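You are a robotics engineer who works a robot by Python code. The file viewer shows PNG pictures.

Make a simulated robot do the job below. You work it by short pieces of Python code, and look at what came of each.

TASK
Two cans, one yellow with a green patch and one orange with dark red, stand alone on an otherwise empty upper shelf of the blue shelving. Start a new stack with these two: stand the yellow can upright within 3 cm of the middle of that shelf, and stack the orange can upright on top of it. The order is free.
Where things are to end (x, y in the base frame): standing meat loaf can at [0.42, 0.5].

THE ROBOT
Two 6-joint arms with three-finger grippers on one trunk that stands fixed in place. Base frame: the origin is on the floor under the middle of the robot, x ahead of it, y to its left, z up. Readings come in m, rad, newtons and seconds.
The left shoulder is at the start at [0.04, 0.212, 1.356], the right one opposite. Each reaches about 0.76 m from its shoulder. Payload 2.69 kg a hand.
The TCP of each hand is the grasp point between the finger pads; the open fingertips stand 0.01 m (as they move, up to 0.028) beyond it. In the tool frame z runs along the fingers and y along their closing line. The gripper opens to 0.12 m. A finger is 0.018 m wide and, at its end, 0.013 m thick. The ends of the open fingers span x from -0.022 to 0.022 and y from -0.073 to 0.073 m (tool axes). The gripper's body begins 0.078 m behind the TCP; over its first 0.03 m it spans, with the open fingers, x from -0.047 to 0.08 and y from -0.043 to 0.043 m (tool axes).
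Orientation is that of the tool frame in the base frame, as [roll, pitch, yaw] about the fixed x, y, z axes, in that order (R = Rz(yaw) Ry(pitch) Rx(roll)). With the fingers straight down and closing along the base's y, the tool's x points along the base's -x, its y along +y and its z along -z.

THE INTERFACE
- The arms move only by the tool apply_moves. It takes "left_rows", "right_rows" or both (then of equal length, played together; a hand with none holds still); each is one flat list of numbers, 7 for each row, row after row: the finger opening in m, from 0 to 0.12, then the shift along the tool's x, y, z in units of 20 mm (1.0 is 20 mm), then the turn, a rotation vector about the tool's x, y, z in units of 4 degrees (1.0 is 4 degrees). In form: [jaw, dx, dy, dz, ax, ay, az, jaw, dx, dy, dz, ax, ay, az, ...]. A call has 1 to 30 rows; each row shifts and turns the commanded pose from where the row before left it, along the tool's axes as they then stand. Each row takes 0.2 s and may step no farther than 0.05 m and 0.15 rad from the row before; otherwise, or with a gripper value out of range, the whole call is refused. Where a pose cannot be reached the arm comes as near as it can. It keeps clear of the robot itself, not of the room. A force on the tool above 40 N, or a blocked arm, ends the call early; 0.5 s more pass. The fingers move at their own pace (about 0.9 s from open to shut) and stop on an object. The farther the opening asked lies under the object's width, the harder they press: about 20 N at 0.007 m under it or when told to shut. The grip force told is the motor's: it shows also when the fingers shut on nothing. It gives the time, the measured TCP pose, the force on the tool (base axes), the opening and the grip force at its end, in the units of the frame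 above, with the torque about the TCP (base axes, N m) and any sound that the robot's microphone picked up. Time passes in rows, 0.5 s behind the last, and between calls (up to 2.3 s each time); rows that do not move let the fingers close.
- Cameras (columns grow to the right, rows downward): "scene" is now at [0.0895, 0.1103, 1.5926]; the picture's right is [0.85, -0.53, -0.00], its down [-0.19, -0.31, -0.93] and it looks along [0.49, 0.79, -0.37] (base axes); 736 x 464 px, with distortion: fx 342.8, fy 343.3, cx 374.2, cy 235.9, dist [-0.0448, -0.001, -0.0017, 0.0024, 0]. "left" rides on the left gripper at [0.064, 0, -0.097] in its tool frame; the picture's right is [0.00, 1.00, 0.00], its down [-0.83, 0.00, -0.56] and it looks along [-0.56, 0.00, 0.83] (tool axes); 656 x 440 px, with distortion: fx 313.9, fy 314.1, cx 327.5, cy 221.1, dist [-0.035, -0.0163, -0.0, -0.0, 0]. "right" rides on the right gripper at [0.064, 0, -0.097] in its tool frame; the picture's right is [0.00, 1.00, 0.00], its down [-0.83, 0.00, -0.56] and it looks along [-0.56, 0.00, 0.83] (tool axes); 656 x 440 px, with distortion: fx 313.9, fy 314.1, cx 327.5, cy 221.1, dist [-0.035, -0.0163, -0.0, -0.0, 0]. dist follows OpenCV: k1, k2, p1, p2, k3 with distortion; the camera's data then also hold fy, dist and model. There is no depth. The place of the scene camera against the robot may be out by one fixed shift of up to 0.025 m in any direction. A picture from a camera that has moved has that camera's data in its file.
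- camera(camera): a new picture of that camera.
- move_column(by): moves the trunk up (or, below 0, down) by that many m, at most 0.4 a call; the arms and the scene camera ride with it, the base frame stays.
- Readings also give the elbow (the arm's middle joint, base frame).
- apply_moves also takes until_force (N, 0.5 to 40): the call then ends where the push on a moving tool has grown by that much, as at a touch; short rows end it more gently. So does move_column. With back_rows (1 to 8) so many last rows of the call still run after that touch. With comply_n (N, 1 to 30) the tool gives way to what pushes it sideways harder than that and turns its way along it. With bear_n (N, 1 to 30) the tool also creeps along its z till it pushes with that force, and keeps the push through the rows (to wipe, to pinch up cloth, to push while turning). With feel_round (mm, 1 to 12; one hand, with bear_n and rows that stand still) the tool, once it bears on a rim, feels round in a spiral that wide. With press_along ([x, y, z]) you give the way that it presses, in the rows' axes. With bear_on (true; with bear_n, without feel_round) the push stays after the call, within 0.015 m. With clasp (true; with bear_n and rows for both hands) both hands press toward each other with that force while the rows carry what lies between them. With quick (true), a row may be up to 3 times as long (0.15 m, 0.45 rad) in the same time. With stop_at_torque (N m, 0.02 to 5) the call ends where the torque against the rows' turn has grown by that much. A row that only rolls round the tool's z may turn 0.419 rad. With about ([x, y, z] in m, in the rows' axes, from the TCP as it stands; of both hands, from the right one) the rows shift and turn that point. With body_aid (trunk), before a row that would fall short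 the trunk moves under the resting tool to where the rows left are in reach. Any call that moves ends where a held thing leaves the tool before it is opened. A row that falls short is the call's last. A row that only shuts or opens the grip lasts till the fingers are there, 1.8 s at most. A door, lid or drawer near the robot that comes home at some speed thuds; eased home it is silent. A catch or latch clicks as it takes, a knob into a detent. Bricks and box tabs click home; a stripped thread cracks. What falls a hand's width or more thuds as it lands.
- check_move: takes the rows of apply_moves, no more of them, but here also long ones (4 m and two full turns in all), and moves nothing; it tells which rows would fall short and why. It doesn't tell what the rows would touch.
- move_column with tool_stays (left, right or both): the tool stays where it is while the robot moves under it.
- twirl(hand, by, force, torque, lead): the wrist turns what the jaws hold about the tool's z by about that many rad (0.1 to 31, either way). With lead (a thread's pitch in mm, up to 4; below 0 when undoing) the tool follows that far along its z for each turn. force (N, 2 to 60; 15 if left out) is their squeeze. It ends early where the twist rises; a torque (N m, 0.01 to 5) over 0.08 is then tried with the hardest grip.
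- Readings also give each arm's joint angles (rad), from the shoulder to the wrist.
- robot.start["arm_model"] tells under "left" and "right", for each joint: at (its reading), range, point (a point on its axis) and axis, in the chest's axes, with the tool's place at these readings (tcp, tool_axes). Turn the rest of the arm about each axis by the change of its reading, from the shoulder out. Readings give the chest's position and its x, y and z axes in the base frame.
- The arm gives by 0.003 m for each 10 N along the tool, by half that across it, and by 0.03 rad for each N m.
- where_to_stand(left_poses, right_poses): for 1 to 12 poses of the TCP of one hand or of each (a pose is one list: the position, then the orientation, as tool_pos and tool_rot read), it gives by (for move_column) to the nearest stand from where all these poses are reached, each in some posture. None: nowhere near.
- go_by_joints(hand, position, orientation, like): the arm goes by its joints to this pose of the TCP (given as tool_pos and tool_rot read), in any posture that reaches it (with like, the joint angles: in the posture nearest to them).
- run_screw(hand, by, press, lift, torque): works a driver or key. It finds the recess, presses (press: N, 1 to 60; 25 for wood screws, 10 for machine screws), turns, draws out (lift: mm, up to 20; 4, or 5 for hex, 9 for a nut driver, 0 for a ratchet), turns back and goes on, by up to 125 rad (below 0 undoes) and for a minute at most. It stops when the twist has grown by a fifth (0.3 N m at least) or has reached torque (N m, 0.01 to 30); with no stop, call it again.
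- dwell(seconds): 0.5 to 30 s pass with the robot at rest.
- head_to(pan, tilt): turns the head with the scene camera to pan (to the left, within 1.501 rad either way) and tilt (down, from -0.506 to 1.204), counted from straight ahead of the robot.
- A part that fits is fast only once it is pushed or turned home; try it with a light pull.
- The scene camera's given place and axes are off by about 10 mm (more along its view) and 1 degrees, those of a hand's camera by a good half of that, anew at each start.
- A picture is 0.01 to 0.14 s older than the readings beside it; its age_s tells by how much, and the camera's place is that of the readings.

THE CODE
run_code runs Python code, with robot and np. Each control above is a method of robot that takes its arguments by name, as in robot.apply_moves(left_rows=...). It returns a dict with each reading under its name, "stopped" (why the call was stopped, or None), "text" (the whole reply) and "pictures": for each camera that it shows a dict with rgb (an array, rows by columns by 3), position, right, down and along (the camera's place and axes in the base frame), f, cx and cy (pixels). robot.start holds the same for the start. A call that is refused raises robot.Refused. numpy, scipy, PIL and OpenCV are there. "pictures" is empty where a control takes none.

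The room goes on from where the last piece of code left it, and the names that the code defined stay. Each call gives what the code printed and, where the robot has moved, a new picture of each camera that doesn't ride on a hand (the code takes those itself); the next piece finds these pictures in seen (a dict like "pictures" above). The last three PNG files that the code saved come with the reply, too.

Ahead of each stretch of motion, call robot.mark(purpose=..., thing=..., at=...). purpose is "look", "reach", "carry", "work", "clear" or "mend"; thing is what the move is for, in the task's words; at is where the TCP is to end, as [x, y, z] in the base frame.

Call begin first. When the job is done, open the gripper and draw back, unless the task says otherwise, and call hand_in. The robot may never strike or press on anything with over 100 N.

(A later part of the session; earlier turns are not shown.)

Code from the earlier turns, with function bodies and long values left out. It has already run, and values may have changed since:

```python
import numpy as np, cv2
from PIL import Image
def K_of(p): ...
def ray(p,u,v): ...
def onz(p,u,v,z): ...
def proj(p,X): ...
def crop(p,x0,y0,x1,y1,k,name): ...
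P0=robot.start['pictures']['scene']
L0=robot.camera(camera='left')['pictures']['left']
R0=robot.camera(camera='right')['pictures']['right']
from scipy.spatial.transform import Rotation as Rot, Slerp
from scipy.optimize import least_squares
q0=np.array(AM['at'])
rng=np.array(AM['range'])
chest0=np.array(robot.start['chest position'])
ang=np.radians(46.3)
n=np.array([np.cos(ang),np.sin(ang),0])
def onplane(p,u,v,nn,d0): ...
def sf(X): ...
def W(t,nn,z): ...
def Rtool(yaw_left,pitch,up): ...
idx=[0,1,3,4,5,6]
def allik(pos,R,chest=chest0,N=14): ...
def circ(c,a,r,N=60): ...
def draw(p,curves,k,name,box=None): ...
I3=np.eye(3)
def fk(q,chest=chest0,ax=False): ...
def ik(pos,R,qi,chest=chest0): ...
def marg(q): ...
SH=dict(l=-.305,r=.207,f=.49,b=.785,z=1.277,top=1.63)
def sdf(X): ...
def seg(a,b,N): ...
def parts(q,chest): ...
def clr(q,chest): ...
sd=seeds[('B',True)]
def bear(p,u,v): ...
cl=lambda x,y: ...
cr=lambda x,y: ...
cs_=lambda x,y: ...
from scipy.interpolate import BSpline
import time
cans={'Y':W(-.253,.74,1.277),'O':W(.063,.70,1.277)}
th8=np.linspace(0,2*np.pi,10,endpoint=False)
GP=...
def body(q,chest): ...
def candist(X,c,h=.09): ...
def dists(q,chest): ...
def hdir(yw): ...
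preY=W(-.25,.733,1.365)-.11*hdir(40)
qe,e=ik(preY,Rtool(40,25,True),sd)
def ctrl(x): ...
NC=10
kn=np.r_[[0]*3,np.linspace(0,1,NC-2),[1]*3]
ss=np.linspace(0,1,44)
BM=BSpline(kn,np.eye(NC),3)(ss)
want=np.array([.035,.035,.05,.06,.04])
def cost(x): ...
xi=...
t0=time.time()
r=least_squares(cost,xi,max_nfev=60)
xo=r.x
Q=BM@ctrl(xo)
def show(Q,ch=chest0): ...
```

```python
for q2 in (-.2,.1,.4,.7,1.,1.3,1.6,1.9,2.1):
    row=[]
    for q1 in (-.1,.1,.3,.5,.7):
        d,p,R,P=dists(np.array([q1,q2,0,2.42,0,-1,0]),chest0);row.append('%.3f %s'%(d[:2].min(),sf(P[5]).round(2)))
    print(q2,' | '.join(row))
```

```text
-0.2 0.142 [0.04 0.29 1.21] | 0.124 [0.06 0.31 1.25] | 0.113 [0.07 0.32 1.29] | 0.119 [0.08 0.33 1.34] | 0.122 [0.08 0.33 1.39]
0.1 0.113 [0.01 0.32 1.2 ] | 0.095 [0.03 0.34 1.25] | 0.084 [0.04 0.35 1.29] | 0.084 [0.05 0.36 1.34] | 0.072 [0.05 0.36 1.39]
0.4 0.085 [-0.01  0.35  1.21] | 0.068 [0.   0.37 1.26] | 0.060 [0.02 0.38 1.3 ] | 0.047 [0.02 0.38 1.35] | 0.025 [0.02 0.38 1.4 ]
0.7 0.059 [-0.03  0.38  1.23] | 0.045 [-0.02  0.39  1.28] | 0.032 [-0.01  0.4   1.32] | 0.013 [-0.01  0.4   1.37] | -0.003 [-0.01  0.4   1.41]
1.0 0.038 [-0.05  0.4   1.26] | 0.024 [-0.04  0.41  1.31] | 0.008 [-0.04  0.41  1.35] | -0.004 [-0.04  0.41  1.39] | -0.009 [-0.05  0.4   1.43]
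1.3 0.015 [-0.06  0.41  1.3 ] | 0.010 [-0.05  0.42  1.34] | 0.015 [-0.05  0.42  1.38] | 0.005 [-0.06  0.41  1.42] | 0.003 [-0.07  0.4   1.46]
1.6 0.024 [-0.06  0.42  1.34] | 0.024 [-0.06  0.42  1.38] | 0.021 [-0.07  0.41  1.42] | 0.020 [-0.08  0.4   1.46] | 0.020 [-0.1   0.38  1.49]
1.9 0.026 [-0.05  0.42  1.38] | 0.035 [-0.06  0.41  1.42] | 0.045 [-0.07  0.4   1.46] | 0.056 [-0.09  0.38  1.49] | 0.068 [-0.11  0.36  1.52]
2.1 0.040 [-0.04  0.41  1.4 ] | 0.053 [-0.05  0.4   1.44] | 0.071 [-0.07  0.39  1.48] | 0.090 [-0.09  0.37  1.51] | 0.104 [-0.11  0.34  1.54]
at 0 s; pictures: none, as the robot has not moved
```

```python
def wristq(q124,R,seed):
    def f(x):
        q=np.r_[q124[:2],0,q124[2],x];return cv2.Rodrigues(fk(q)[1]@R.T)[0][:,0]
    r=least_squares(f,seed);return np.r_[q124[:2],0,q124[2],r.x]
qA=wristq([-.02,.75,2.40],Rtool(-92,0,True),[1,-.6,-2.5])
qB=wristq([-.2,2.15,2.38],Rtool(-35,8,True),[.5,-.8,-1.2])
print(qA,qB)
show(seg(qA,qB,15))
show(seg(qB,qe,10))
show(seg(q0,qA,15))
```

```text
[-0.02    0.75    0.      2.4     1.2365 -0.5755 -3.4013] [-0.2     2.15    0.      2.38    0.07   -1.0051 -1.0013]
0 [-0.02  0.75  2.4   1.24 -0.58 -3.4 ] [0.081 0.045 0.031 0.238 0.163] [0.19  0.383 1.252] -92 0 [-0.  0.  1.]
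1 [-0.03  0.85  2.4   1.15 -0.61 -3.23] [0.069 0.039 0.016 0.223 0.17 ] [0.181 0.398 1.233] -90 7 [0.12 0.04 0.99]
2 [-0.05  0.95  2.4   1.07 -0.64 -3.06] [ 0.058  0.033 -0.004  0.204  0.176] [0.17  0.416 1.217] -86 13 [0.22 0.08 0.97]
3 [-0.06  1.05  2.4   0.99 -0.67 -2.89] [ 0.048  0.028 -0.025  0.183  0.181] [0.157 0.436 1.205] -82 19 [0.31 0.13 0.94]
4 [-0.07  1.15  2.39  0.9  -0.7  -2.72] [ 0.041  0.023 -0.047  0.162  0.186] [0.143 0.457 1.197] -77 24 [0.37 0.17 0.91]
5 [-0.08  1.25  2.39  0.82 -0.73 -2.54] [ 0.034  0.016 -0.07   0.139  0.19 ] [0.128 0.479 1.194] -71 27 [0.41 0.22 0.89]
6 [-0.1   1.35  2.39  0.74 -0.76 -2.37] [ 0.029  0.012 -0.086  0.111  0.194] [0.114 0.501 1.196] -65 30 [0.43 0.25 0.87]
7 [-0.11  1.45  2.39  0.65 -0.79 -2.2 ] [ 0.025  0.018 -0.103  0.085  0.196] [0.101 0.522 1.204] -58 31 [0.42 0.28 0.86]
8 [-0.12  1.55  2.39  0.57 -0.82 -2.03] [ 0.024  0.025 -0.093  0.064  0.198] [0.089 0.542 1.216] -52 30 [0.4  0.3  0.86]
9 [-0.14  1.65  2.39  0.49 -0.85 -1.86] [ 0.023  0.023 -0.075  0.046  0.199] [0.08  0.56  1.233] -46 28 [0.37 0.3  0.88]
10 [-0.15  1.75  2.39  0.4  -0.88 -1.69] [ 0.024  0.024 -0.058  0.034  0.199] [0.075 0.575 1.253] -41 26 [0.32 0.29 0.9 ]
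11 [-0.16  1.85  2.38  0.32 -0.91 -1.52] [ 0.023  0.027 -0.034  0.026  0.198] [0.072 0.587 1.277] -38 22 [0.27 0.26 0.93]
12 [-0.17  1.95  2.38  0.24 -0.94 -1.34] [ 0.024  0.033 -0.007  0.02   0.197] [0.074 0.595 1.303] -36 17 [0.21 0.22 0.95]
13 [-0.19  2.05  2.38  0.15 -0.97 -1.17] [0.031 0.042 0.023 0.017 0.195] [0.08  0.599 1.33 ] -35 13 [0.15 0.17 0.97]
14 [-0.2   2.15  2.38  0.07 -1.01 -1.  ] [0.044 0.056 0.04  0.017 0.192] [0.089 0.598 1.357] -35 8 [0.08 0.11 0.99]
0 [-0.2   2.15  2.38  0.07 -1.01 -1.  ] [0.044 0.056 0.04  0.017 0.192] [0.089 0.598 1.357] -35 8 [0.08 0.11 0.99]
1 [-0.19  2.15  2.34  0.18 -1.08 -1.02] [0.043 0.056 0.053 0.018 0.201] [0.062 0.624 1.363] -26 8 [0.04 0.13 0.99]
2 [-0.17  2.15  2.29  0.28 -1.16 -1.04] [0.043 0.057 0.059 0.025 0.21 ] [0.031 0.645 1.368] -18 9 [0.01 0.15 0.99]
3 [-0.16  2.15  2.25  0.39 -1.24 -1.06] [ 0.044  0.057  0.063 -0.005  0.219] [-0.001  0.661  1.372] -9 10 [-0.03  0.17  0.98]
4 [-0.15  2.16  2.21  0.5  -1.31 -1.07] [0.044 0.058 0.064 0.006 0.228] [-0.034  0.672  1.373] -1 11 [-0.07  0.19  0.98]
5 [-0.13  2.16  2.17  0.6  -1.39 -1.09] [0.045 0.059 0.063 0.04  0.233] [-0.067  0.677  1.374] 7 13 [-0.1   0.22  0.97]
6 [-0.12  2.16  2.12  0.71 -1.47 -1.11] [0.046 0.06  0.062 0.072 0.238] [-0.099  0.677  1.373] 16 16 [-0.14  0.24  0.96]
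7 [-0.1   2.16  2.08  0.82 -1.55 -1.13] [0.047 0.06  0.06  0.059 0.243] [-0.128  0.672  1.371] 24 18 [-0.18  0.26  0.95]
8 [-0.09  2.16  2.04  0.92 -1.62 -1.15] [0.049 0.061 0.058 0.059 0.248] [-0.155  0.662  1.368] 32 22 [-0.23  0.29  0.93]
9 [-0.08  2.16  1.99  1.03 -1.7  -1.17] [0.051 0.06  0.054 0.07  0.253] [-0.179  0.649  1.365] 40 25 [-0.27  0.32  0.91]
0 [ 1.77 -0.24  0.24  0.05 -2.    0.26] [0.116 0.046 0.039 0.287 0.284] [0.329 0.431 1.294] -62 90 [-0.72 -0.69 -0.  ]
1 [ 1.64 -0.17  0.39  0.14 -1.9  -0.  ] [0.1   0.011 0.022 0.269 0.301] [0.351 0.463 1.269] -98 80 [-0.85 -0.51 -0.14]
2 [ 1.52 -0.1   0.55  0.22 -1.8  -0.27] [ 0.09  -0.02   0.005  0.233  0.314] [0.364 0.496 1.248] -93 71 [-0.9  -0.32 -0.31]
3 [ 1.39 -0.03  0.7   0.31 -1.7  -0.53] [ 0.056 -0.042 -0.018  0.197  0.322] [0.368 0.529 1.229] -88 62 [-0.88 -0.11 -0.47]
4 [ 1.26  0.04  0.85  0.39 -1.59 -0.79] [ 0.034 -0.058 -0.047  0.158  0.324] [0.364 0.561 1.214] -83 54 [-0.81  0.13 -0.57]
5 [ 1.13  0.11  1.01  0.48 -1.49 -1.05] [ 0.026 -0.05  -0.059  0.126  0.321] [0.352 0.587 1.204] -78 46 [-0.71  0.37 -0.6 ]
6 [ 1.    0.18  1.16  0.56 -1.39 -1.31] [ 0.023 -0.048 -0.067  0.102  0.314] [0.334 0.606 1.197] -74 39 [-0.61  0.6  -0.52]
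7 [ 0.88  0.26  1.32  0.64 -1.29 -1.57] [ 0.025 -0.053 -0.062  0.087  0.302] [0.314 0.616 1.196] -71 32 [-0.5   0.79 -0.35]
8 [ 0.75  0.33  1.47  0.73 -1.19 -1.83] [ 0.03  -0.064 -0.06   0.071  0.288] [0.292 0.615 1.198] -69 26 [-0.4   0.91 -0.1 ]
9 [ 0.62  0.4   1.63  0.81 -1.08 -2.09] [ 0.037 -0.064 -0.075  0.059  0.27 ] [0.271 0.603 1.204] -69 20 [-0.28  0.94  0.18]
10 [ 0.49  0.47  1.78  0.9  -0.98 -2.36] [ 0.045 -0.055 -0.08   0.064  0.251] [0.253 0.579 1.212] -71 15 [-0.17  0.87  0.46]
11 [ 0.36  0.54  1.94  0.98 -0.88 -2.62] [ 0.054 -0.048 -0.085  0.089  0.23 ] [0.237 0.543 1.221] -74 10 [-0.07  0.71  0.7 ]
12 [ 0.24  0.61  2.09  1.07 -0.78 -2.88] [ 0.063 -0.02  -0.047  0.131  0.209] [0.222 0.497 1.231] -79 6 [0.   0.49 0.87]
13 [ 0.11  0.68  2.25  1.15 -0.68 -3.14] [ 0.072  0.012 -0.027  0.186  0.187] [0.207 0.443 1.241] -85 3 [0.03 0.24 0.97]
14 [-0.02  0.75  2.4   1.24 -0.58 -3.4 ] [0.081 0.045 0.031 0.238 0.163] [0.19  0.383 1.252] -92 0 [-0.  0.  1.]
at 0 s; pictures: none, as the robot has not moved
```

```python
def bez(C,N):
    from math import comb
    k=len(C)-1;s=np.linspace(0,1,N)[:,None];return sum(comb(k,i)*s**i*(1-s)**(k-i)*C[i] for i in range(k+1))
def ex(x):
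    C=np.zeros((len(x)//6,7));C[:,idx]=x.reshape(-1,6);return C
def paths(x):
    c1,c2,a,b,c3=ex(x);return bez([q0,c1,c2,a],24),seg(a,b,14),bez([b,c3,qe],14)
want=np.array([.035,.04,.045,.05,.04])
def cost(x):
    res=[];S=paths(x)
    for Q in S:
        ps=[];zs_=[]
        for q in Q:
            d,p,R,P=dists(q,chest0);ps.append(p);zs_.append(R.ravel());res+=list(1500*np.maximum(want-d,0)**2)
            res+=list(80*np.maximum(.12-np.minimum(q-rng[:,0],rng[:,1]-q)[idx],0)**2);res.append(3*max(0,q[5]+.5))
        res+=list(np.r_[7*np.diff(ps,axis=0).ravel(),.9*np.diff(zs_,axis=0).ravel(),.8*np.diff(Q,axis=0).ravel()])
    return np.r_[res,20*(S[1][0,1]-.85),20*(S[1][-1,1]-2.0)]
best=[]
for ini in ([[1,-.35,1.7,0,-1.9,-.3],[.2,-.3,2.5,.5,-1.4,-2],[.0,.85,2.42,.8,-.6,-2.8],[0,2,2.42,0,-.7,-1.3],[0,2.2,2.4,.6,-1.6,-1.1]],
            [[1,-.35,1.7,0,-1.9,-.3],[.5,-.3,2.6,.5,-1.4,-2],[.2,.85,2.42,-.3,-1.1,-1.7],[0,2,2.42,0,-1.3,-1.0],[0,2.2,2.4,.6,-1.7,-1.1]],
            [[1,-.35,1.7,0,-1.9,-.3],[.2,-.3,2.5,.5,-1.4,-2],[-.2,.85,2.42,1.5,-.6,-2.8],[-.4,2,2.42,0,-.5,-1.3],[0,2.2,2.4,.6,-1.6,-1.1]]):
    r=least_squares(cost,np.ravel(ini),max_nfev=60);print(r.cost);best.append(r)
xo=min(best,key=lambda r:r.cost).x
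for Q in paths(xo): show(Q);print()
```

```text
3.061473548588199
54.11542716283789
3.0606010860201907
0 [ 1.77 -0.24  0.24  0.05 -2.    0.26] [0.116 0.046 0.039 0.287 0.284] [0.329 0.431 1.294] -62 90 [-0.72 -0.69 -0.  ]
1 [ 1.62 -0.26  0.43  0.02 -1.93  0.23] [0.109 0.049 0.062 0.298 0.289] [0.358 0.442 1.266] -62 83 [-0.74 -0.66 -0.12]
2 [ 1.49 -0.27  0.61 -0.   -1.88  0.2 ] [0.109 0.052 0.066 0.303 0.288] [0.38  0.445 1.242] -67 77 [-0.74 -0.64 -0.21]
3 [ 1.36 -0.28  0.79 -0.01 -1.84  0.18] [0.113 0.056 0.064 0.305 0.283] [0.395 0.444 1.221] -71 72 [-0.73 -0.61 -0.3 ]
4 [ 1.24 -0.29  0.95 -0.01 -1.8   0.15] [0.114 0.056 0.059 0.307 0.274] [0.404 0.439 1.203] -74 67 [-0.72 -0.59 -0.36]
5 [ 1.12 -0.3   1.1   0.01 -1.77  0.13] [0.122 0.055 0.052 0.304 0.262] [0.408 0.432 1.188] -78 62 [-0.7  -0.58 -0.42]
6 [ 1.01 -0.31  1.24  0.04 -1.75  0.11] [0.132 0.05  0.045 0.298 0.248] [0.407 0.424 1.175] -81 58 [-0.67 -0.57 -0.47]
7 [ 0.91 -0.31  1.37  0.07 -1.73  0.09] [0.141 0.045 0.04  0.291 0.234] [0.402 0.416 1.164] -83 54 [-0.65 -0.57 -0.51]
8 [ 0.81 -0.3   1.5   0.12 -1.71  0.06] [0.15  0.043 0.038 0.284 0.218] [0.393 0.407 1.153] -85 50 [-0.62 -0.56 -0.55]
9 [ 0.71 -0.29  1.61  0.17 -1.7   0.04] [0.16  0.045 0.04  0.278 0.201] [0.382 0.399 1.144] -87 47 [-0.59 -0.56 -0.58]
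10 [ 0.62 -0.27  1.72  0.23 -1.68  0.02] [0.168 0.05  0.044 0.272 0.185] [0.369 0.391 1.135] -88 44 [-0.57 -0.55 -0.61]
11 [ 0.53 -0.25  1.81  0.3  -1.65 -0.  ] [0.176 0.055 0.049 0.267 0.168] [0.354 0.383 1.127] -90 41 [-0.55 -0.54 -0.64]
12 [ 0.44 -0.22  1.9   0.38 -1.63 -0.03] [0.183 0.059 0.054 0.264 0.152] [0.337 0.375 1.119] -90 38 [-0.53 -0.53 -0.67]
13 [ 0.35 -0.18  1.98  0.45 -1.59 -0.05] [0.19  0.064 0.059 0.262 0.136] [0.319 0.368 1.111] -91 36 [-0.51 -0.51 -0.7 ]
14 [ 0.26 -0.13  2.06  0.53 -1.55 -0.07] [0.195 0.069 0.058 0.263 0.121] [0.299 0.36  1.103] -92 33 [-0.49 -0.49 -0.72]
15 [ 0.17 -0.07  2.12  0.62 -1.5  -0.1 ] [0.2   0.075 0.06  0.265 0.107] [0.278 0.352 1.095] -93 31 [-0.48 -0.46 -0.75]
16 [ 0.08  0.01  2.18  0.71 -1.43 -0.12] [0.203 0.08  0.068 0.269 0.096] [0.256 0.343 1.088] -94 30 [-0.47 -0.44 -0.77]
17 [-0.01  0.09  2.24  0.79 -1.35 -0.15] [0.205 0.086 0.076 0.276 0.087] [0.233 0.334 1.082] -95 28 [-0.46 -0.41 -0.79]
18 [-0.11  0.18  2.29  0.88 -1.26 -0.18] [0.205 0.092 0.085 0.284 0.083] [0.209 0.324 1.076] -96 27 [-0.45 -0.38 -0.81]
19 [-0.22  0.29  2.33  0.97 -1.15 -0.2 ] [0.203 0.098 0.093 0.293 0.083] [0.185 0.314 1.073] -97 26 [-0.44 -0.36 -0.82]
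20 [-0.32  0.41  2.36  1.06 -1.02 -0.23] [0.198 0.103 0.098 0.303 0.085] [0.16  0.304 1.071] -98 25 [-0.44 -0.34 -0.83]
21 [-0.44  0.54  2.39  1.15 -0.87 -0.27] [0.188 0.108 0.103 0.308 0.074] [0.135 0.296 1.07 ] -99 24 [-0.43 -0.34 -0.84]
22 [-0.56  0.69  2.42  1.23 -0.69 -0.3 ] [0.172 0.112 0.107 0.313 0.065] [0.112 0.289 1.072] -100 23 [-0.43 -0.34 -0.84]
23 [-0.69  0.85  2.44  1.31 -0.5  -0.33] [0.151 0.115 0.11  0.317 0.057] [0.091 0.284 1.076] -101 23 [-0.42 -0.34 -0.84]

0 [-0.69  0.85  2.44  1.31 -0.5  -0.33] [0.151 0.115 0.11  0.317 0.057] [0.091 0.284 1.076] -101 23 [-0.42 -0.34 -0.84]
1 [-0.6   0.94  2.44  1.39 -0.55 -0.34] [0.121 0.095 0.09  0.309 0.072] [0.096 0.29  1.088] -105 24 [-0.46 -0.27 -0.84]
2 [-0.52  1.03  2.44  1.47 -0.6  -0.35] [0.094 0.076 0.071 0.296 0.08 ] [0.099 0.296 1.101] -109 26 [-0.5  -0.2  -0.84]
3 [-0.43  1.12  2.44  1.55 -0.66 -0.36] [0.071 0.06  0.055 0.28  0.088] [0.099 0.302 1.114] -112 29 [-0.54 -0.12 -0.83]
4 [-0.34  1.21  2.44  1.62 -0.71 -0.37] [0.052 0.042 0.042 0.264 0.096] [0.097 0.309 1.128] -115 32 [-0.58 -0.04 -0.82]
5 [-0.26  1.29  2.44  1.7  -0.76 -0.38] [0.037 0.026 0.031 0.252 0.099] [0.093 0.316 1.143] -118 35 [-0.61  0.04 -0.79]
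6 [-0.17  1.38  2.44  1.78 -0.82 -0.39] [0.028 0.017 0.026 0.243 0.103] [0.087 0.324 1.159] -119 39 [-0.64  0.12 -0.76]
7 [-0.08  1.47  2.44  1.86 -0.87 -0.4 ] [0.025 0.025 0.035 0.237 0.106] [0.079 0.331 1.175] -121 43 [-0.67  0.19 -0.72]
8 [ 0.    1.56  2.44  1.94 -0.92 -0.41] [0.025 0.025 0.044 0.235 0.11 ] [0.069 0.337 1.193] -121 47 [-0.7   0.25 -0.67]
9 [ 0.09  1.65  2.44  2.01 -0.97 -0.42] [0.024 0.027 0.04  0.238 0.111] [0.058 0.343 1.211] -121 52 [-0.73  0.3  -0.62]
10 [ 0.18  1.74  2.44  2.09 -1.03 -0.43] [0.027 0.033 0.038 0.246 0.11 ] [0.045 0.347 1.23 ] -120 56 [-0.76  0.34 -0.56]
11 [ 0.26  1.83  2.44  2.17 -1.08 -0.44] [0.036 0.041 0.047 0.253 0.108] [0.03  0.349 1.249] -118 60 [-0.78  0.37 -0.5 ]
12 [ 0.35  1.91  2.43  2.25 -1.13 -0.45] [0.05  0.054 0.059 0.257 0.105] [0.015 0.349 1.269] -115 64 [-0.81  0.38 -0.44]
13 [ 0.44  2.    2.43  2.33 -1.19 -0.46] [0.068 0.072 0.07  0.264 0.1  ] [-0.001  0.346  1.288] -111 67 [-0.84  0.39 -0.39]

0 [ 0.44  2.    2.43  2.33 -1.19 -0.46] [0.068 0.072 0.07  0.264 0.1  ] [-0.001  0.346  1.288] -111 67 [-0.84  0.39 -0.39]
1 [ 0.48  2.07  2.4   2.33 -1.24 -0.55] [0.082 0.083 0.053 0.253 0.116] [-0.014  0.362  1.301] -100 71 [-0.83  0.45 -0.31]
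2 [ 0.5   2.13  2.37  2.31 -1.29 -0.64] [0.095 0.091 0.041 0.239 0.133] [-0.028  0.378  1.313] -84 74 [-0.83  0.51 -0.23]
3 [ 0.52  2.18  2.34  2.27 -1.33 -0.71] [0.106 0.099 0.037 0.226 0.149] [-0.042  0.395  1.324] -65 75 [-0.83  0.54 -0.14]
4 [ 0.52  2.22  2.3   2.22 -1.38 -0.79] [0.114 0.093 0.043 0.214 0.15 ] [-0.056  0.413  1.334] -42 75 [-0.82  0.57 -0.04]
5 [ 0.5   2.25  2.27  2.15 -1.42 -0.85] [0.119 0.086 0.052 0.202 0.153] [-0.071  0.433  1.343] -21 74 [-0.81  0.58  0.07]
6 [ 0.48  2.27  2.24  2.07 -1.46 -0.91] [0.121 0.078 0.055 0.191 0.159] [-0.086  0.455  1.351] -4 70 [-0.79  0.58  0.19]
7 [ 0.44  2.28  2.2   1.97 -1.5  -0.97] [0.118 0.07  0.049 0.181 0.168] [-0.101  0.479  1.358] 9 66 [-0.77  0.57  0.3 ]
8 [ 0.38  2.29  2.17  1.85 -1.54 -1.02] [0.112 0.063 0.042 0.17  0.178] [-0.116  0.505  1.364] 18 61 [-0.73  0.55  0.42]
9 [ 0.32  2.28  2.13  1.72 -1.58 -1.06] [0.103 0.059 0.047 0.161 0.188] [-0.131  0.532  1.369] 26 55 [-0.67  0.52  0.53]
10 [ 0.24  2.27  2.1   1.57 -1.61 -1.09] [0.09  0.061 0.052 0.144 0.201] [-0.145  0.561  1.372] 31 48 [-0.6   0.48  0.64]
11 [ 0.15  2.24  2.06  1.41 -1.64 -1.12] [0.076 0.07  0.056 0.116 0.217] [-0.158  0.591  1.373] 35 41 [-0.51  0.43  0.75]
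12 [ 0.04  2.21  2.03  1.23 -1.67 -1.15] [0.063 0.068 0.058 0.091 0.234] [-0.169  0.62   1.371] 38 33 [-0.4   0.38  0.83]
13 [-0.08  2.16  1.99  1.03 -1.7  -1.17] [0.051 0.06  0.054 0.07  0.253] [-0.179  0.649  1.365] 40 25 [-0.27  0.32  0.91]
at 0 s; pictures: none, as the robot has not moved
```

```python
def tri(obs):
    A=np.zeros((3,3));b=np.zeros(3)
    for p,u,v in obs:
        d=ray(p,u,v);M=I3-np.outer(d,d);A+=M;b+=M@p['position']
    X=np.linalg.solve(A,b);return X,[round(float(np.linalg.norm(proj(p,X)[0]-[u,v])),1) for p,u,v in obs]
for nm,o in(('counter corner',[(L0,126,79),(R0,316,73)]),('lid',[(L0,245,227),(R0,467,288)]),('box',[(L0,212,177),(R0,402,213)])):
    X,e=tri(o);print(nm,X,sf(X),e)
cost0=cost
def cost2(x):
    ex_=[]
    for Q in paths(x):
        for q in Q[::2]:
            p=fk(q)[0];ex_+=[12*max(0,1.18-p[2]),12*max(0,.32-p@n)]
    return np.r_[cost0(x),ex_]
r=least_squares(cost2,xo,max_nfev=60);print(r.cost);xo2=r.x
for Q in paths(xo2): show(Q);print()
```

```text
counter corner [ 0.5446 -0.2244  0.8801] [0.5488 0.214  0.8801] [2.7, 3.9]
lid [ 0.7576 -0.0487  0.9753] [0.5813 0.4882 0.9753] [1.1, 1.5]
box [ 0.7063 -0.1167  0.8945] [0.5912 0.4036 0.8945] [1.6, 2.2]
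3.2138497165490394
0 [ 1.77 -0.24  0.24  0.05 -2.    0.26] [0.116 0.046 0.039 0.287 0.284] [0.329 0.431 1.294] -62 90 [-0.72 -0.69 -0.  ]
1 [ 1.63 -0.25  0.44  0.02 -1.93  0.23] [0.109 0.049 0.063 0.298 0.288] [0.359 0.442 1.271] -63 82 [-0.74 -0.66 -0.13]
2 [ 1.5  -0.27  0.62  0.   -1.88  0.2 ] [0.109 0.052 0.064 0.303 0.287] [0.383 0.447 1.253] -66 76 [-0.74 -0.63 -0.24]
3 [ 1.38 -0.28  0.8  -0.   -1.83  0.17] [0.112 0.055 0.062 0.304 0.281] [0.4   0.447 1.239] -70 69 [-0.73 -0.6  -0.34]
4 [ 1.27 -0.29  0.96  0.01 -1.79  0.15] [0.114 0.055 0.057 0.306 0.273] [0.411 0.443 1.228] -73 63 [-0.7  -0.58 -0.42]
5 [ 1.17 -0.3   1.11  0.03 -1.75  0.13] [0.119 0.054 0.051 0.305 0.262] [0.418 0.437 1.22 ] -76 58 [-0.67 -0.56 -0.49]
6 [ 1.07 -0.31  1.25  0.06 -1.72  0.1 ] [0.127 0.05  0.045 0.298 0.249] [0.42  0.431 1.214] -78 53 [-0.63 -0.54 -0.55]
7 [ 0.97 -0.31  1.38  0.1  -1.69  0.08] [0.135 0.045 0.04  0.291 0.236] [0.418 0.423 1.21 ] -81 48 [-0.59 -0.53 -0.61]
8 [ 0.89 -0.3   1.51  0.15 -1.66  0.06] [0.142 0.043 0.038 0.285 0.222] [0.413 0.416 1.207] -82 43 [-0.55 -0.52 -0.65]
9 [ 0.8  -0.29  1.62  0.2  -1.64  0.04] [0.149 0.045 0.04  0.278 0.208] [0.405 0.409 1.205] -84 39 [-0.51 -0.51 -0.7 ]
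10 [ 0.72 -0.28  1.72  0.27 -1.61  0.02] [0.155 0.048 0.041 0.272 0.194] [0.395 0.402 1.203] -85 34 [-0.46 -0.5  -0.73]
11 [ 0.64 -0.26  1.81  0.34 -1.58 -0.  ] [0.16  0.051 0.044 0.266 0.181] [0.383 0.396 1.201] -87 30 [-0.42 -0.48 -0.77]
12 [ 0.57 -0.23  1.9   0.42 -1.54 -0.02] [0.165 0.056 0.047 0.261 0.168] [0.369 0.39  1.2  ] -88 27 [-0.38 -0.46 -0.8 ]
13 [ 0.49 -0.19  1.98  0.51 -1.5  -0.05] [0.168 0.057 0.05  0.258 0.156] [0.354 0.384 1.198] -89 23 [-0.34 -0.44 -0.83]
14 [ 0.42 -0.14  2.05  0.6  -1.45 -0.07] [0.17  0.059 0.054 0.255 0.144] [0.337 0.377 1.195] -90 20 [-0.31 -0.41 -0.86]
15 [ 0.34 -0.08  2.12  0.7  -1.39 -0.1 ] [0.171 0.062 0.057 0.254 0.134] [0.318 0.371 1.192] -91 17 [-0.28 -0.38 -0.88]
16 [ 0.26 -0.01  2.18  0.79 -1.33 -0.13] [0.171 0.064 0.054 0.254 0.125] [0.299 0.363 1.189] -92 15 [-0.25 -0.35 -0.9 ]
17 [ 0.18  0.07  2.23  0.9  -1.25 -0.16] [0.169 0.067 0.055 0.256 0.118] [0.278 0.355 1.185] -94 12 [-0.22 -0.32 -0.92]
18 [ 0.1   0.17  2.28  1.   -1.16 -0.2 ] [0.166 0.069 0.062 0.259 0.113] [0.256 0.347 1.182] -95 10 [-0.2  -0.29 -0.93]
19 [ 0.01  0.27  2.32  1.11 -1.06 -0.24] [0.161 0.072 0.067 0.264 0.112] [0.233 0.339 1.178] -97 9 [-0.18 -0.27 -0.94]
20 [-0.08  0.4   2.36  1.21 -0.94 -0.28] [0.154 0.074 0.069 0.27  0.115] [0.209 0.331 1.176] -98 8 [-0.17 -0.26 -0.95]
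21 [-0.18  0.53  2.39  1.32 -0.8  -0.32] [0.144 0.076 0.071 0.276 0.122] [0.186 0.324 1.174] -100 7 [-0.17 -0.25 -0.95]
22 [-0.28  0.68  2.42  1.42 -0.65 -0.37] [0.131 0.078 0.073 0.282 0.112] [0.164 0.319 1.172] -100 7 [-0.17 -0.25 -0.95]
23 [-0.39  0.85  2.44  1.53 -0.47 -0.43] [0.114 0.08  0.075 0.287 0.106] [0.144 0.317 1.171] -101 8 [-0.18 -0.26 -0.95]

0 [-0.39  0.85  2.44  1.53 -0.47 -0.43] [0.114 0.08  0.075 0.287 0.106] [0.144 0.317 1.171] -101 8 [-0.18 -0.26 -0.95]
1 [-0.34  0.94  2.44  1.59 -0.51 -0.44] [0.092 0.067 0.062 0.278 0.114] [0.142 0.316 1.177] -104 10 [-0.23 -0.2  -0.95]
2 [-0.3   1.03  2.44  1.65 -0.54 -0.46] [0.073 0.056 0.051 0.269 0.114] [0.138 0.316 1.182] -107 14 [-0.28 -0.13 -0.95]
3 [-0.25  1.12  2.44  1.71 -0.58 -0.48] [0.057 0.045 0.041 0.26  0.115] [0.134 0.318 1.187] -110 17 [-0.33 -0.06 -0.94]
4 [-0.2   1.2   2.44  1.77 -0.61 -0.49] [0.043 0.031 0.033 0.252 0.116] [0.128 0.319 1.193] -112 21 [-0.38  0.01 -0.93]
5 [-0.15  1.29  2.44  1.83 -0.64 -0.51] [0.033 0.02  0.027 0.245 0.118] [0.122 0.322 1.199] -114 25 [-0.42  0.08 -0.9 ]
6 [-0.1   1.38  2.44  1.89 -0.68 -0.53] [0.027 0.016 0.029 0.24  0.119] [0.114 0.325 1.205] -116 29 [-0.46  0.14 -0.87]
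7 [-0.05  1.47  2.44  1.95 -0.71 -0.55] [0.025 0.027 0.039 0.237 0.118] [0.105 0.328 1.212] -117 33 [-0.51  0.21 -0.84]
8 [-0.    1.56  2.44  2.02 -0.75 -0.56] [0.025 0.025 0.047 0.236 0.117] [0.096 0.332 1.22 ] -118 37 [-0.54  0.27 -0.8 ]
9 [ 0.05  1.65  2.44  2.08 -0.78 -0.58] [0.025 0.026 0.042 0.237 0.115] [0.086 0.335 1.229] -118 42 [-0.58  0.32 -0.75]
10 [ 0.1   1.74  2.44  2.14 -0.82 -0.6 ] [0.026 0.031 0.039 0.24  0.113] [0.076 0.339 1.238] -118 46 [-0.62  0.36 -0.7 ]
11 [ 0.15  1.83  2.44  2.2  -0.85 -0.61] [0.032 0.038 0.04  0.247 0.111] [0.065 0.341 1.249] -118 50 [-0.65  0.4  -0.64]
12 [ 0.19  1.91  2.43  2.26 -0.89 -0.63] [0.041 0.048 0.047 0.253 0.109] [0.053 0.343 1.259] -117 54 [-0.69  0.43 -0.58]
13 [ 0.24  2.    2.43  2.32 -0.92 -0.65] [0.054 0.06  0.053 0.257 0.106] [0.042 0.344 1.271] -115 58 [-0.72  0.45 -0.53]

0 [ 0.24  2.    2.43  2.32 -0.92 -0.65] [0.054 0.06  0.053 0.257 0.106] [0.042 0.344 1.271] -115 58 [-0.72  0.45 -0.53]
1 [ 0.32  2.08  2.41  2.34 -1.   -0.71] [0.07  0.074 0.06  0.249 0.117] [0.026 0.357 1.287] -107 63 [-0.72  0.53 -0.44]
2 [ 0.38  2.14  2.38  2.33 -1.08 -0.78] [0.085 0.087 0.047 0.241 0.13 ] [0.01  0.371 1.302] -97 67 [-0.73  0.6  -0.34]
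3 [ 0.43  2.19  2.35  2.31 -1.15 -0.83] [0.099 0.096 0.039 0.227 0.143] [-0.007  0.386  1.314] -83 70 [-0.74  0.64 -0.23]
4 [ 0.46  2.23  2.32  2.27 -1.22 -0.89] [0.11  0.098 0.039 0.214 0.151] [-0.025  0.403  1.325] -64 73 [-0.74  0.66 -0.12]
5 [ 0.47  2.26  2.29  2.21 -1.29 -0.94] [0.118 0.091 0.047 0.201 0.152] [-0.043  0.422  1.335] -43 73 [-0.74  0.67 -0.  ]
6 [ 0.46  2.29  2.26  2.13 -1.35 -0.98] [0.122 0.084 0.054 0.188 0.155] [-0.062  0.443  1.344] -21 71 [-0.74  0.67  0.12]
7 [ 0.44  2.3   2.23  2.03 -1.41 -1.02] [0.121 0.077 0.045 0.177 0.162] [-0.08   0.467  1.352] -3 68 [-0.72  0.65  0.24]
8 [ 0.39  2.3   2.19  1.91 -1.47 -1.06] [0.116 0.069 0.041 0.167 0.172] [-0.099  0.494  1.359] 10 63 [-0.7   0.62  0.37]
9 [ 0.33  2.29  2.16  1.78 -1.52 -1.09] [0.107 0.063 0.042 0.158 0.182] [-0.117  0.523  1.365] 20 57 [-0.65  0.57  0.49]
10 [ 0.26  2.28  2.12  1.62 -1.57 -1.11] [0.094 0.062 0.049 0.151 0.196] [-0.135  0.553  1.37 ] 28 50 [-0.59  0.52  0.61]
11 [ 0.16  2.25  2.08  1.44 -1.62 -1.14] [0.079 0.069 0.054 0.126 0.212] [-0.151  0.585  1.372] 33 42 [-0.51  0.46  0.73]
12 [ 0.05  2.21  2.04  1.25 -1.66 -1.15] [0.064 0.07  0.057 0.095 0.232] [-0.166  0.618  1.371] 37 34 [-0.4   0.39  0.83]
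13 [-0.08  2.16  1.99  1.03 -1.7  -1.17] [0.051 0.06  0.054 0.07  0.253] [-0.179  0.649  1.365] 40 25 [-0.27  0.32  0.91]
at 0 s; pictures: none, as the robot has not moved
```

```python
S1,S2,S3=paths(xo2);c1,c2,qA,qB,c3=ex(xo2)
last=robot.start
def pose(r=None):
    r=r or last;return np.array(r['left_tool_pos']),Rot.from_euler('xyz',r['left_tool_rot']).as_matrix()
def mkrows(poses,jaw,start=None):
    p,R=start or pose();rows=[];jaws=np.broadcast_to(jaw,len(poses))
    for (p2,R2),j in zip(poses,jaws):
        rows+=[float(j)]+list(R.T@(p2-p)/.02)+list(np.degrees(Rot.from_matrix(R.T@R2).as_rotvec())/4);p,R=p2,R2
    return [float(x) for x in rows]
def stat(rows):
    a=np.reshape(rows,(-1,7));print(len(a),'rows; max step',np.linalg.norm(a[:,1:4],axis=1).max()*.02,'max turn',np.radians(np.linalg.norm(a[:,4:],axis=1).max()*4))
def rep(r):
    global last;last=r
    print('\n'.join(l for l in r['text'].split('\n') if not l.startswith('right_') and not l.startswith('chest axes')));print('stopped',r['stopped'],'tcp shelf',sf(pose()[0]))
rows=mkrows([fk(q)[:2] for q in S1[1:]],.08);stat(rows)
print(robot.check_move(left_rows=rows)['text'])
```

```text
23 rows; max step 0.039875316080309794 max turn 0.13601369835569818
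every row is in reach
at 0 s; pictures: scene
```

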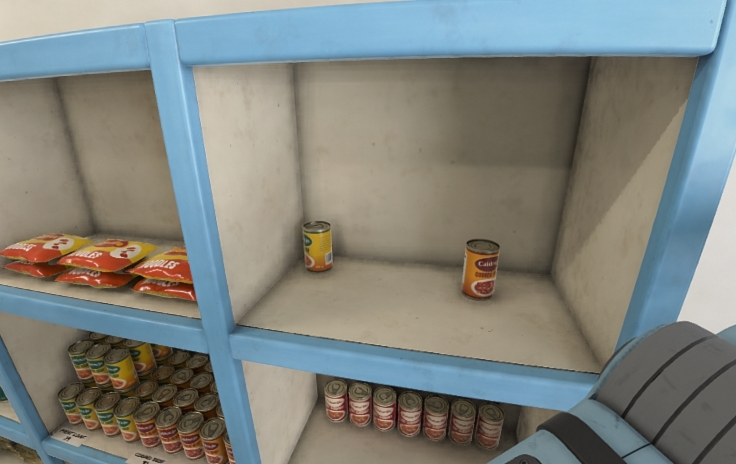

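```python
robot.mark(purpose='reach',thing='yellow can',at=[float(x) for x in W(-.25,.733,1.335)])
r=robot.apply_moves(left_rows=rows);rep(r);print(qA)
L1=robot.camera(camera='left')['pictures']['left'];Image.fromarray(L1['rgb']).save('a.png')
```

```text
t: 5.1
left_tool_pos: [0.3225, 0.1301, 1.1727]
left_tool_rot: [-1.995, 1.249, -2.923]
left_wrist_force: [0.4, 0.5, 0.5]
left_torque: [0.01, -0.02, -0.06]
left_opening: 0.0798
left_grip_force: 0.0
left_joint angles: [-0.393, 0.838, 0.0, 2.447, 1.524, -0.482, -0.429]
left_elbow: [-0.0109, 0.4285, 1.1662]
left joints allow a turn about the tool's z of: [2.618, -3.316]
trunk travel left (down, up): [-0.483, 0.015]
chest position: [-0.0005, 0.0005, 1.3557]
head pan, tilt: [1.012, 0.375]
stopped None tcp shelf [0.1433 0.3169 1.1727]
[-0.3935  0.8498  0.      2.4447  1.5298 -0.4724 -0.4264]
at 5 s; pictures: scene, a.png
```

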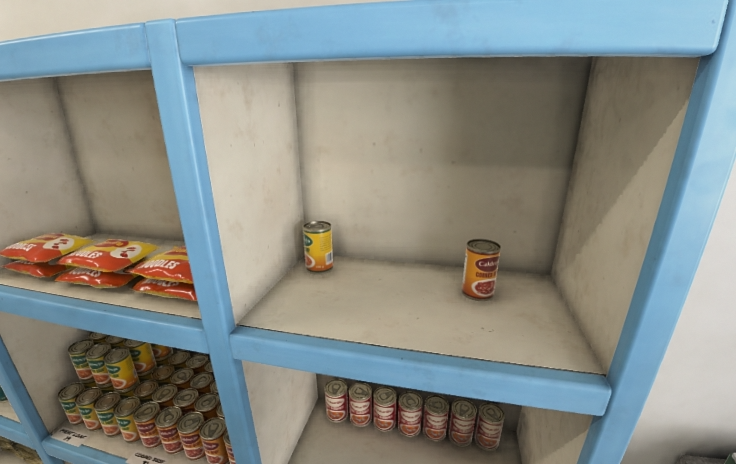

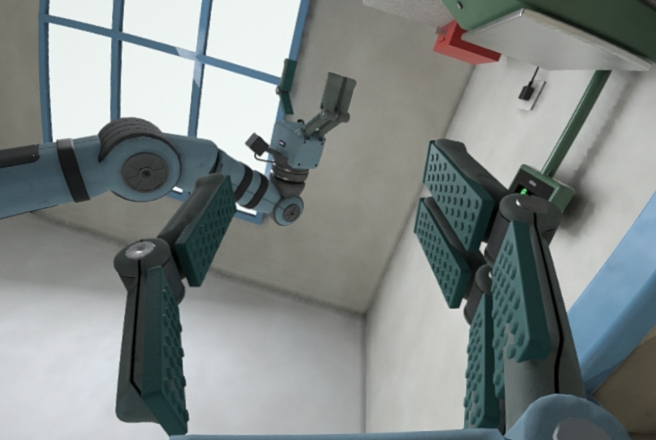

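```python
RP=np.array(robot.start['arm_model']['right']['point'])+np.array(last['chest position'])
draw(L1,[(circ(RP[i],RP[i]-L1['position'],.042),(255,0,0)) for i in(3,4,5)],4,'a.png',(40,40,380,250))
crop(L1,556,170,656,440,4,'b.png')
print(sf(L1['position']),[bear(L1,*a) for a in((655,190),(570,305),(655,317),(590,390))])
print([bear(P0,*a) for a in((735,75),(670,250),(625,360))])
P1=seen['scene'];crop(P1,536,300,736,464,5,'c.png')
```

```text
[0.0367 0.3181 1.1236] [np.float64(47.21), np.float64(47.36), np.float64(38.51), np.float64(38.39)]
[np.float64(33.49), np.float64(32.54), np.float64(31.8)]
at 5 s; pictures: a.png, b.png, c.png
```

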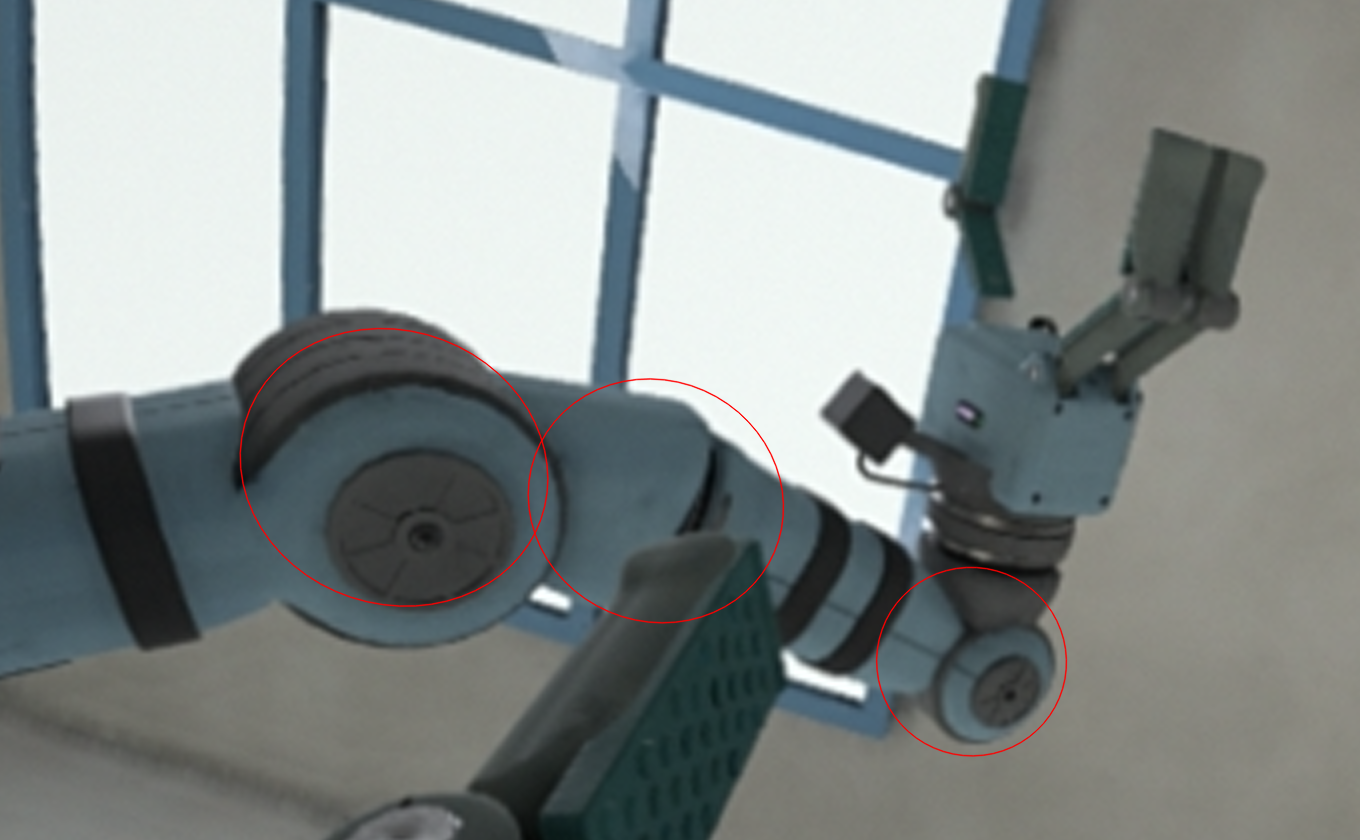

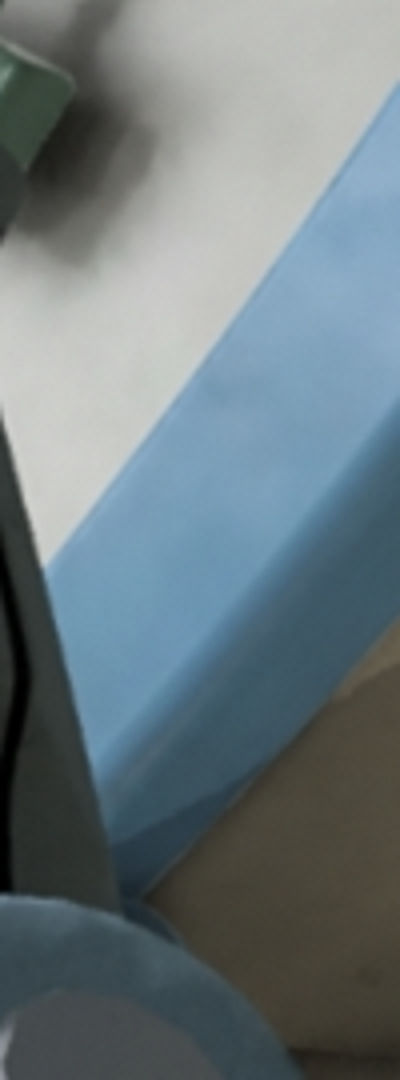

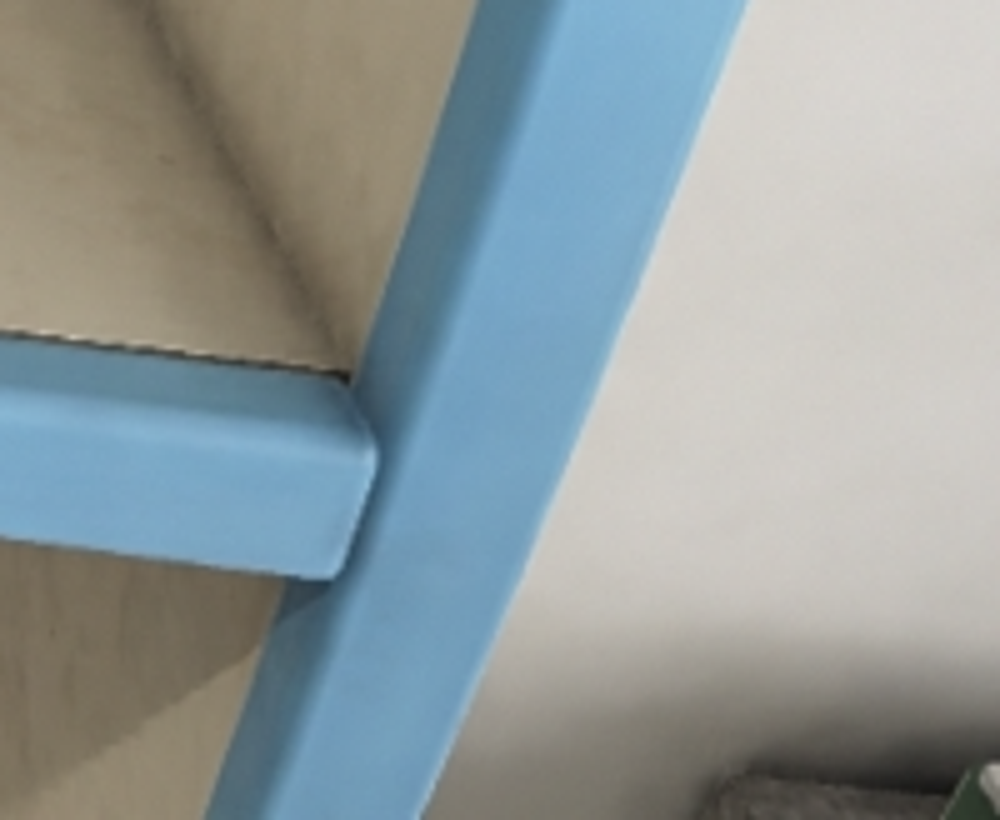

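```python
SH['f']=.485
pB,RB,_=fk(qB)
r=robot.go_by_joints(hand='left',position=[float(x) for x in pB],orientation=[float(x) for x in Rot.from_matrix(RB).as_euler('xyz')],like=[float(x) for x in qB]);rep(r);print(qB)
L2=robot.camera(camera='left')['pictures']['left'];Image.fromarray(L2['rgb']).save('a.png')
qn=np.array(last['left_joint angles']);ch=np.array(last['chest position'])
Q=bez([qn,c3,qe],17);rows=mkrows([fk(q,ch)[:2] for q in Q[1:]],.07);stat(rows);print(robot.check_move(left_rows=rows)['text'])
```

```text
t: 7.2
left_tool_pos: [0.2678, 0.2215, 1.2701]
left_tool_rot: [3.068, 0.551, 1.814]
left_wrist_force: [0.6, 0.4, 0.6]
left_torque: [0.0, 0.05, -0.03]
left_opening: 0.0798
left_grip_force: 0.1
left_joint angles: [0.239, 2.012, 0.0, 2.44, 2.316, -0.906, -0.646]
left_elbow: [0.0343, 0.4749, 1.4871]
trunk travel left (down, up): [-0.483, 0.015]
chest position: [-0.0002, 0.0002, 1.3555]
head pan, tilt: [1.012, 0.375]
stopped None tcp shelf [0.0406 0.3452 1.2701]
[ 0.2435  2.0031  0.      2.4337  2.3184 -0.9198 -0.6474]
16 rows; max step 0.02924791909233953 max turn 0.14136902922797143
every row is in reach
at 7 s; pictures: scene, a.png
```

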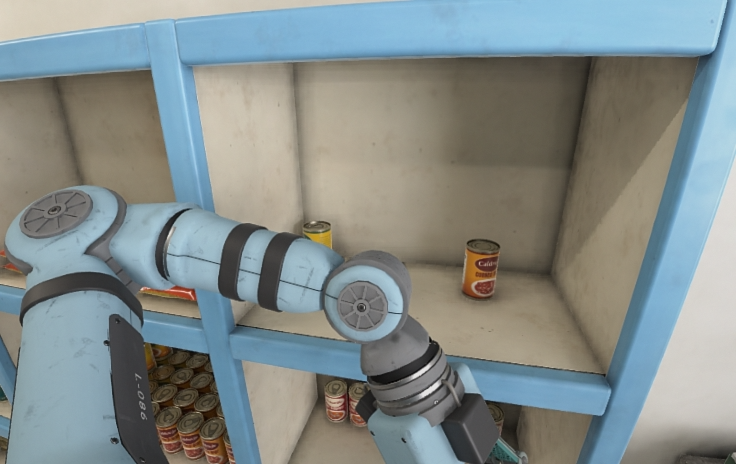

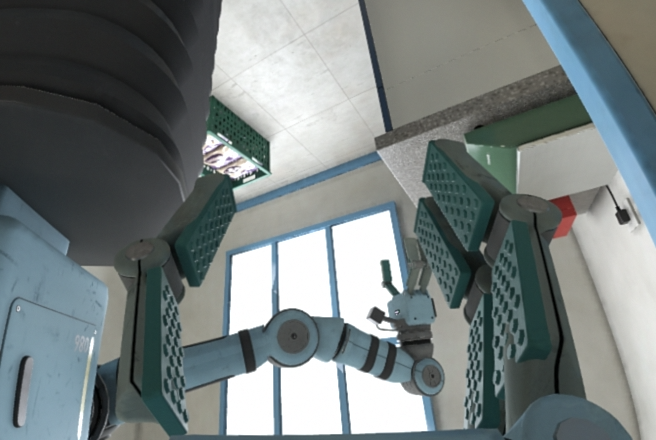

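```python
P2=seen['scene'];st2=last
r=robot.apply_moves(left_rows=rows);rep(r);print(qe)
L3=robot.camera(camera='left')['pictures']['left'];st3=last;crop(L3,0,0,656,440,2,'a.png')
```

```text
t: 11.0
left_tool_pos: [0.3193, 0.5934, 1.3659]
left_tool_rot: [-3.133, -1.13, 1.496]
left_wrist_force: [-0.1, -0.8, -0.6]
left_torque: [0.06, 0.0, 0.0]
left_opening: 0.0699
left_grip_force: 0.1
left_joint angles: [-0.08, 2.169, 0.0, 2.0, 1.04, -1.7, -1.159]
left_elbow: [0.0841, 0.4532, 1.517]
left joints allow a turn about the tool's z of: [1.745, -4.189]
trunk travel left (down, up): [-0.483, 0.015]
chest position: [-0.0, 0.0004, 1.3556]
head pan, tilt: [1.012, 0.375]
stopped None tcp shelf [-0.1791  0.6496  1.3659]
[-0.0773  2.1631  0.      1.9944  1.0314 -1.7011 -1.1659]
at 11 s; pictures: scene, a.png
```

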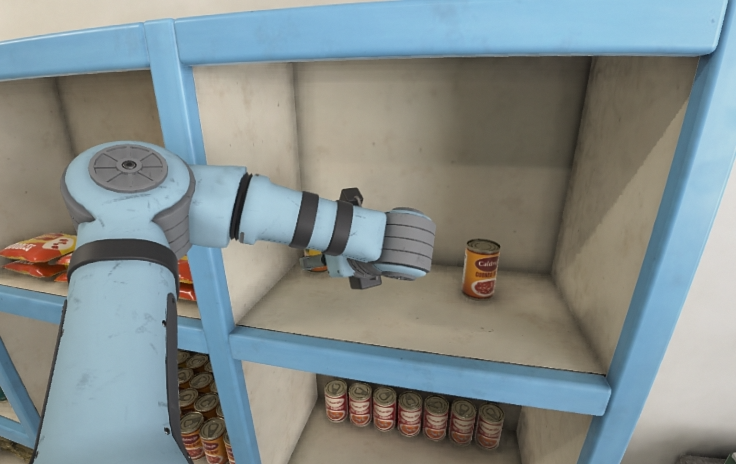

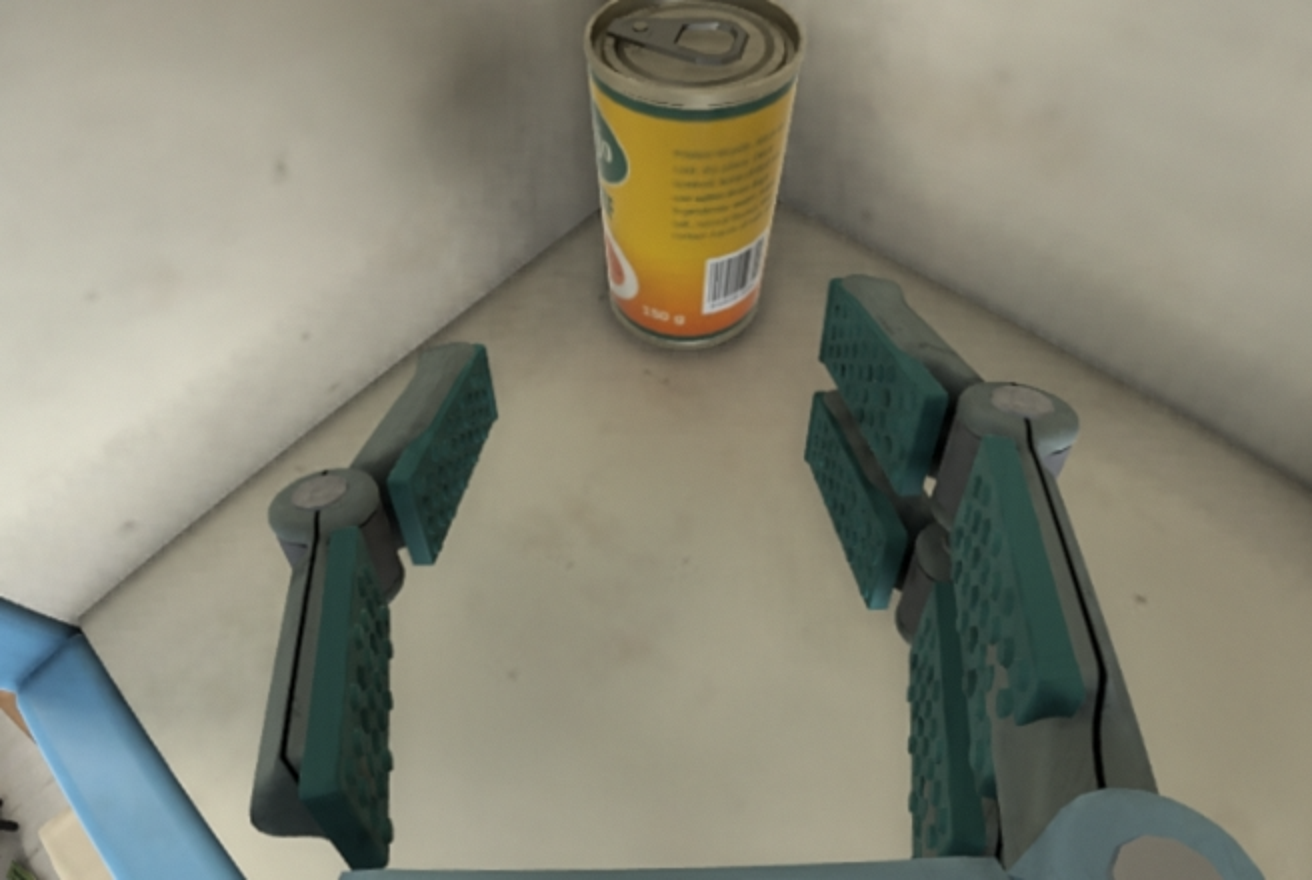

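```python
P3=seen['scene']
crop(L3,270,0,430,190,6,'a.png');crop(L3,120,120,550,320,3,'b.png')
print(tri([(L3,38.5,312.5),(P0,236,325)]),sf(tri([(L3,38.5,312.5),(P0,236,325)])[0]))
print(tri([(L3,347,21),(P0,316,225.3)]),sf(tri([(L3,347,21),(P0,316,225.3)])[0]))
a=np.concatenate([cv2.resize(P2['rgb'][170:250,10:110],None,fx=5,fy=5,interpolation=2),cv2.resize(P2['rgb'][265:345,310:410],None,fx=5,fy=5,interpolation=2),cv2.resize(P3['rgb'][125:205,80:180],None,fx=5,fy=5,interpolation=2)],1);Image.fromarray(a).save('c.png')
```

```text
(array([0.1382, 0.5912, 1.2759]), [2.2, 0.9]) [-0.3085  0.5229  1.2759]
(array([0.3439, 0.7512, 1.3526]), [5.6, 1.6]) [-0.2704  0.7807  1.3526]
at 11 s; pictures: a.png, b.png, c.png
```

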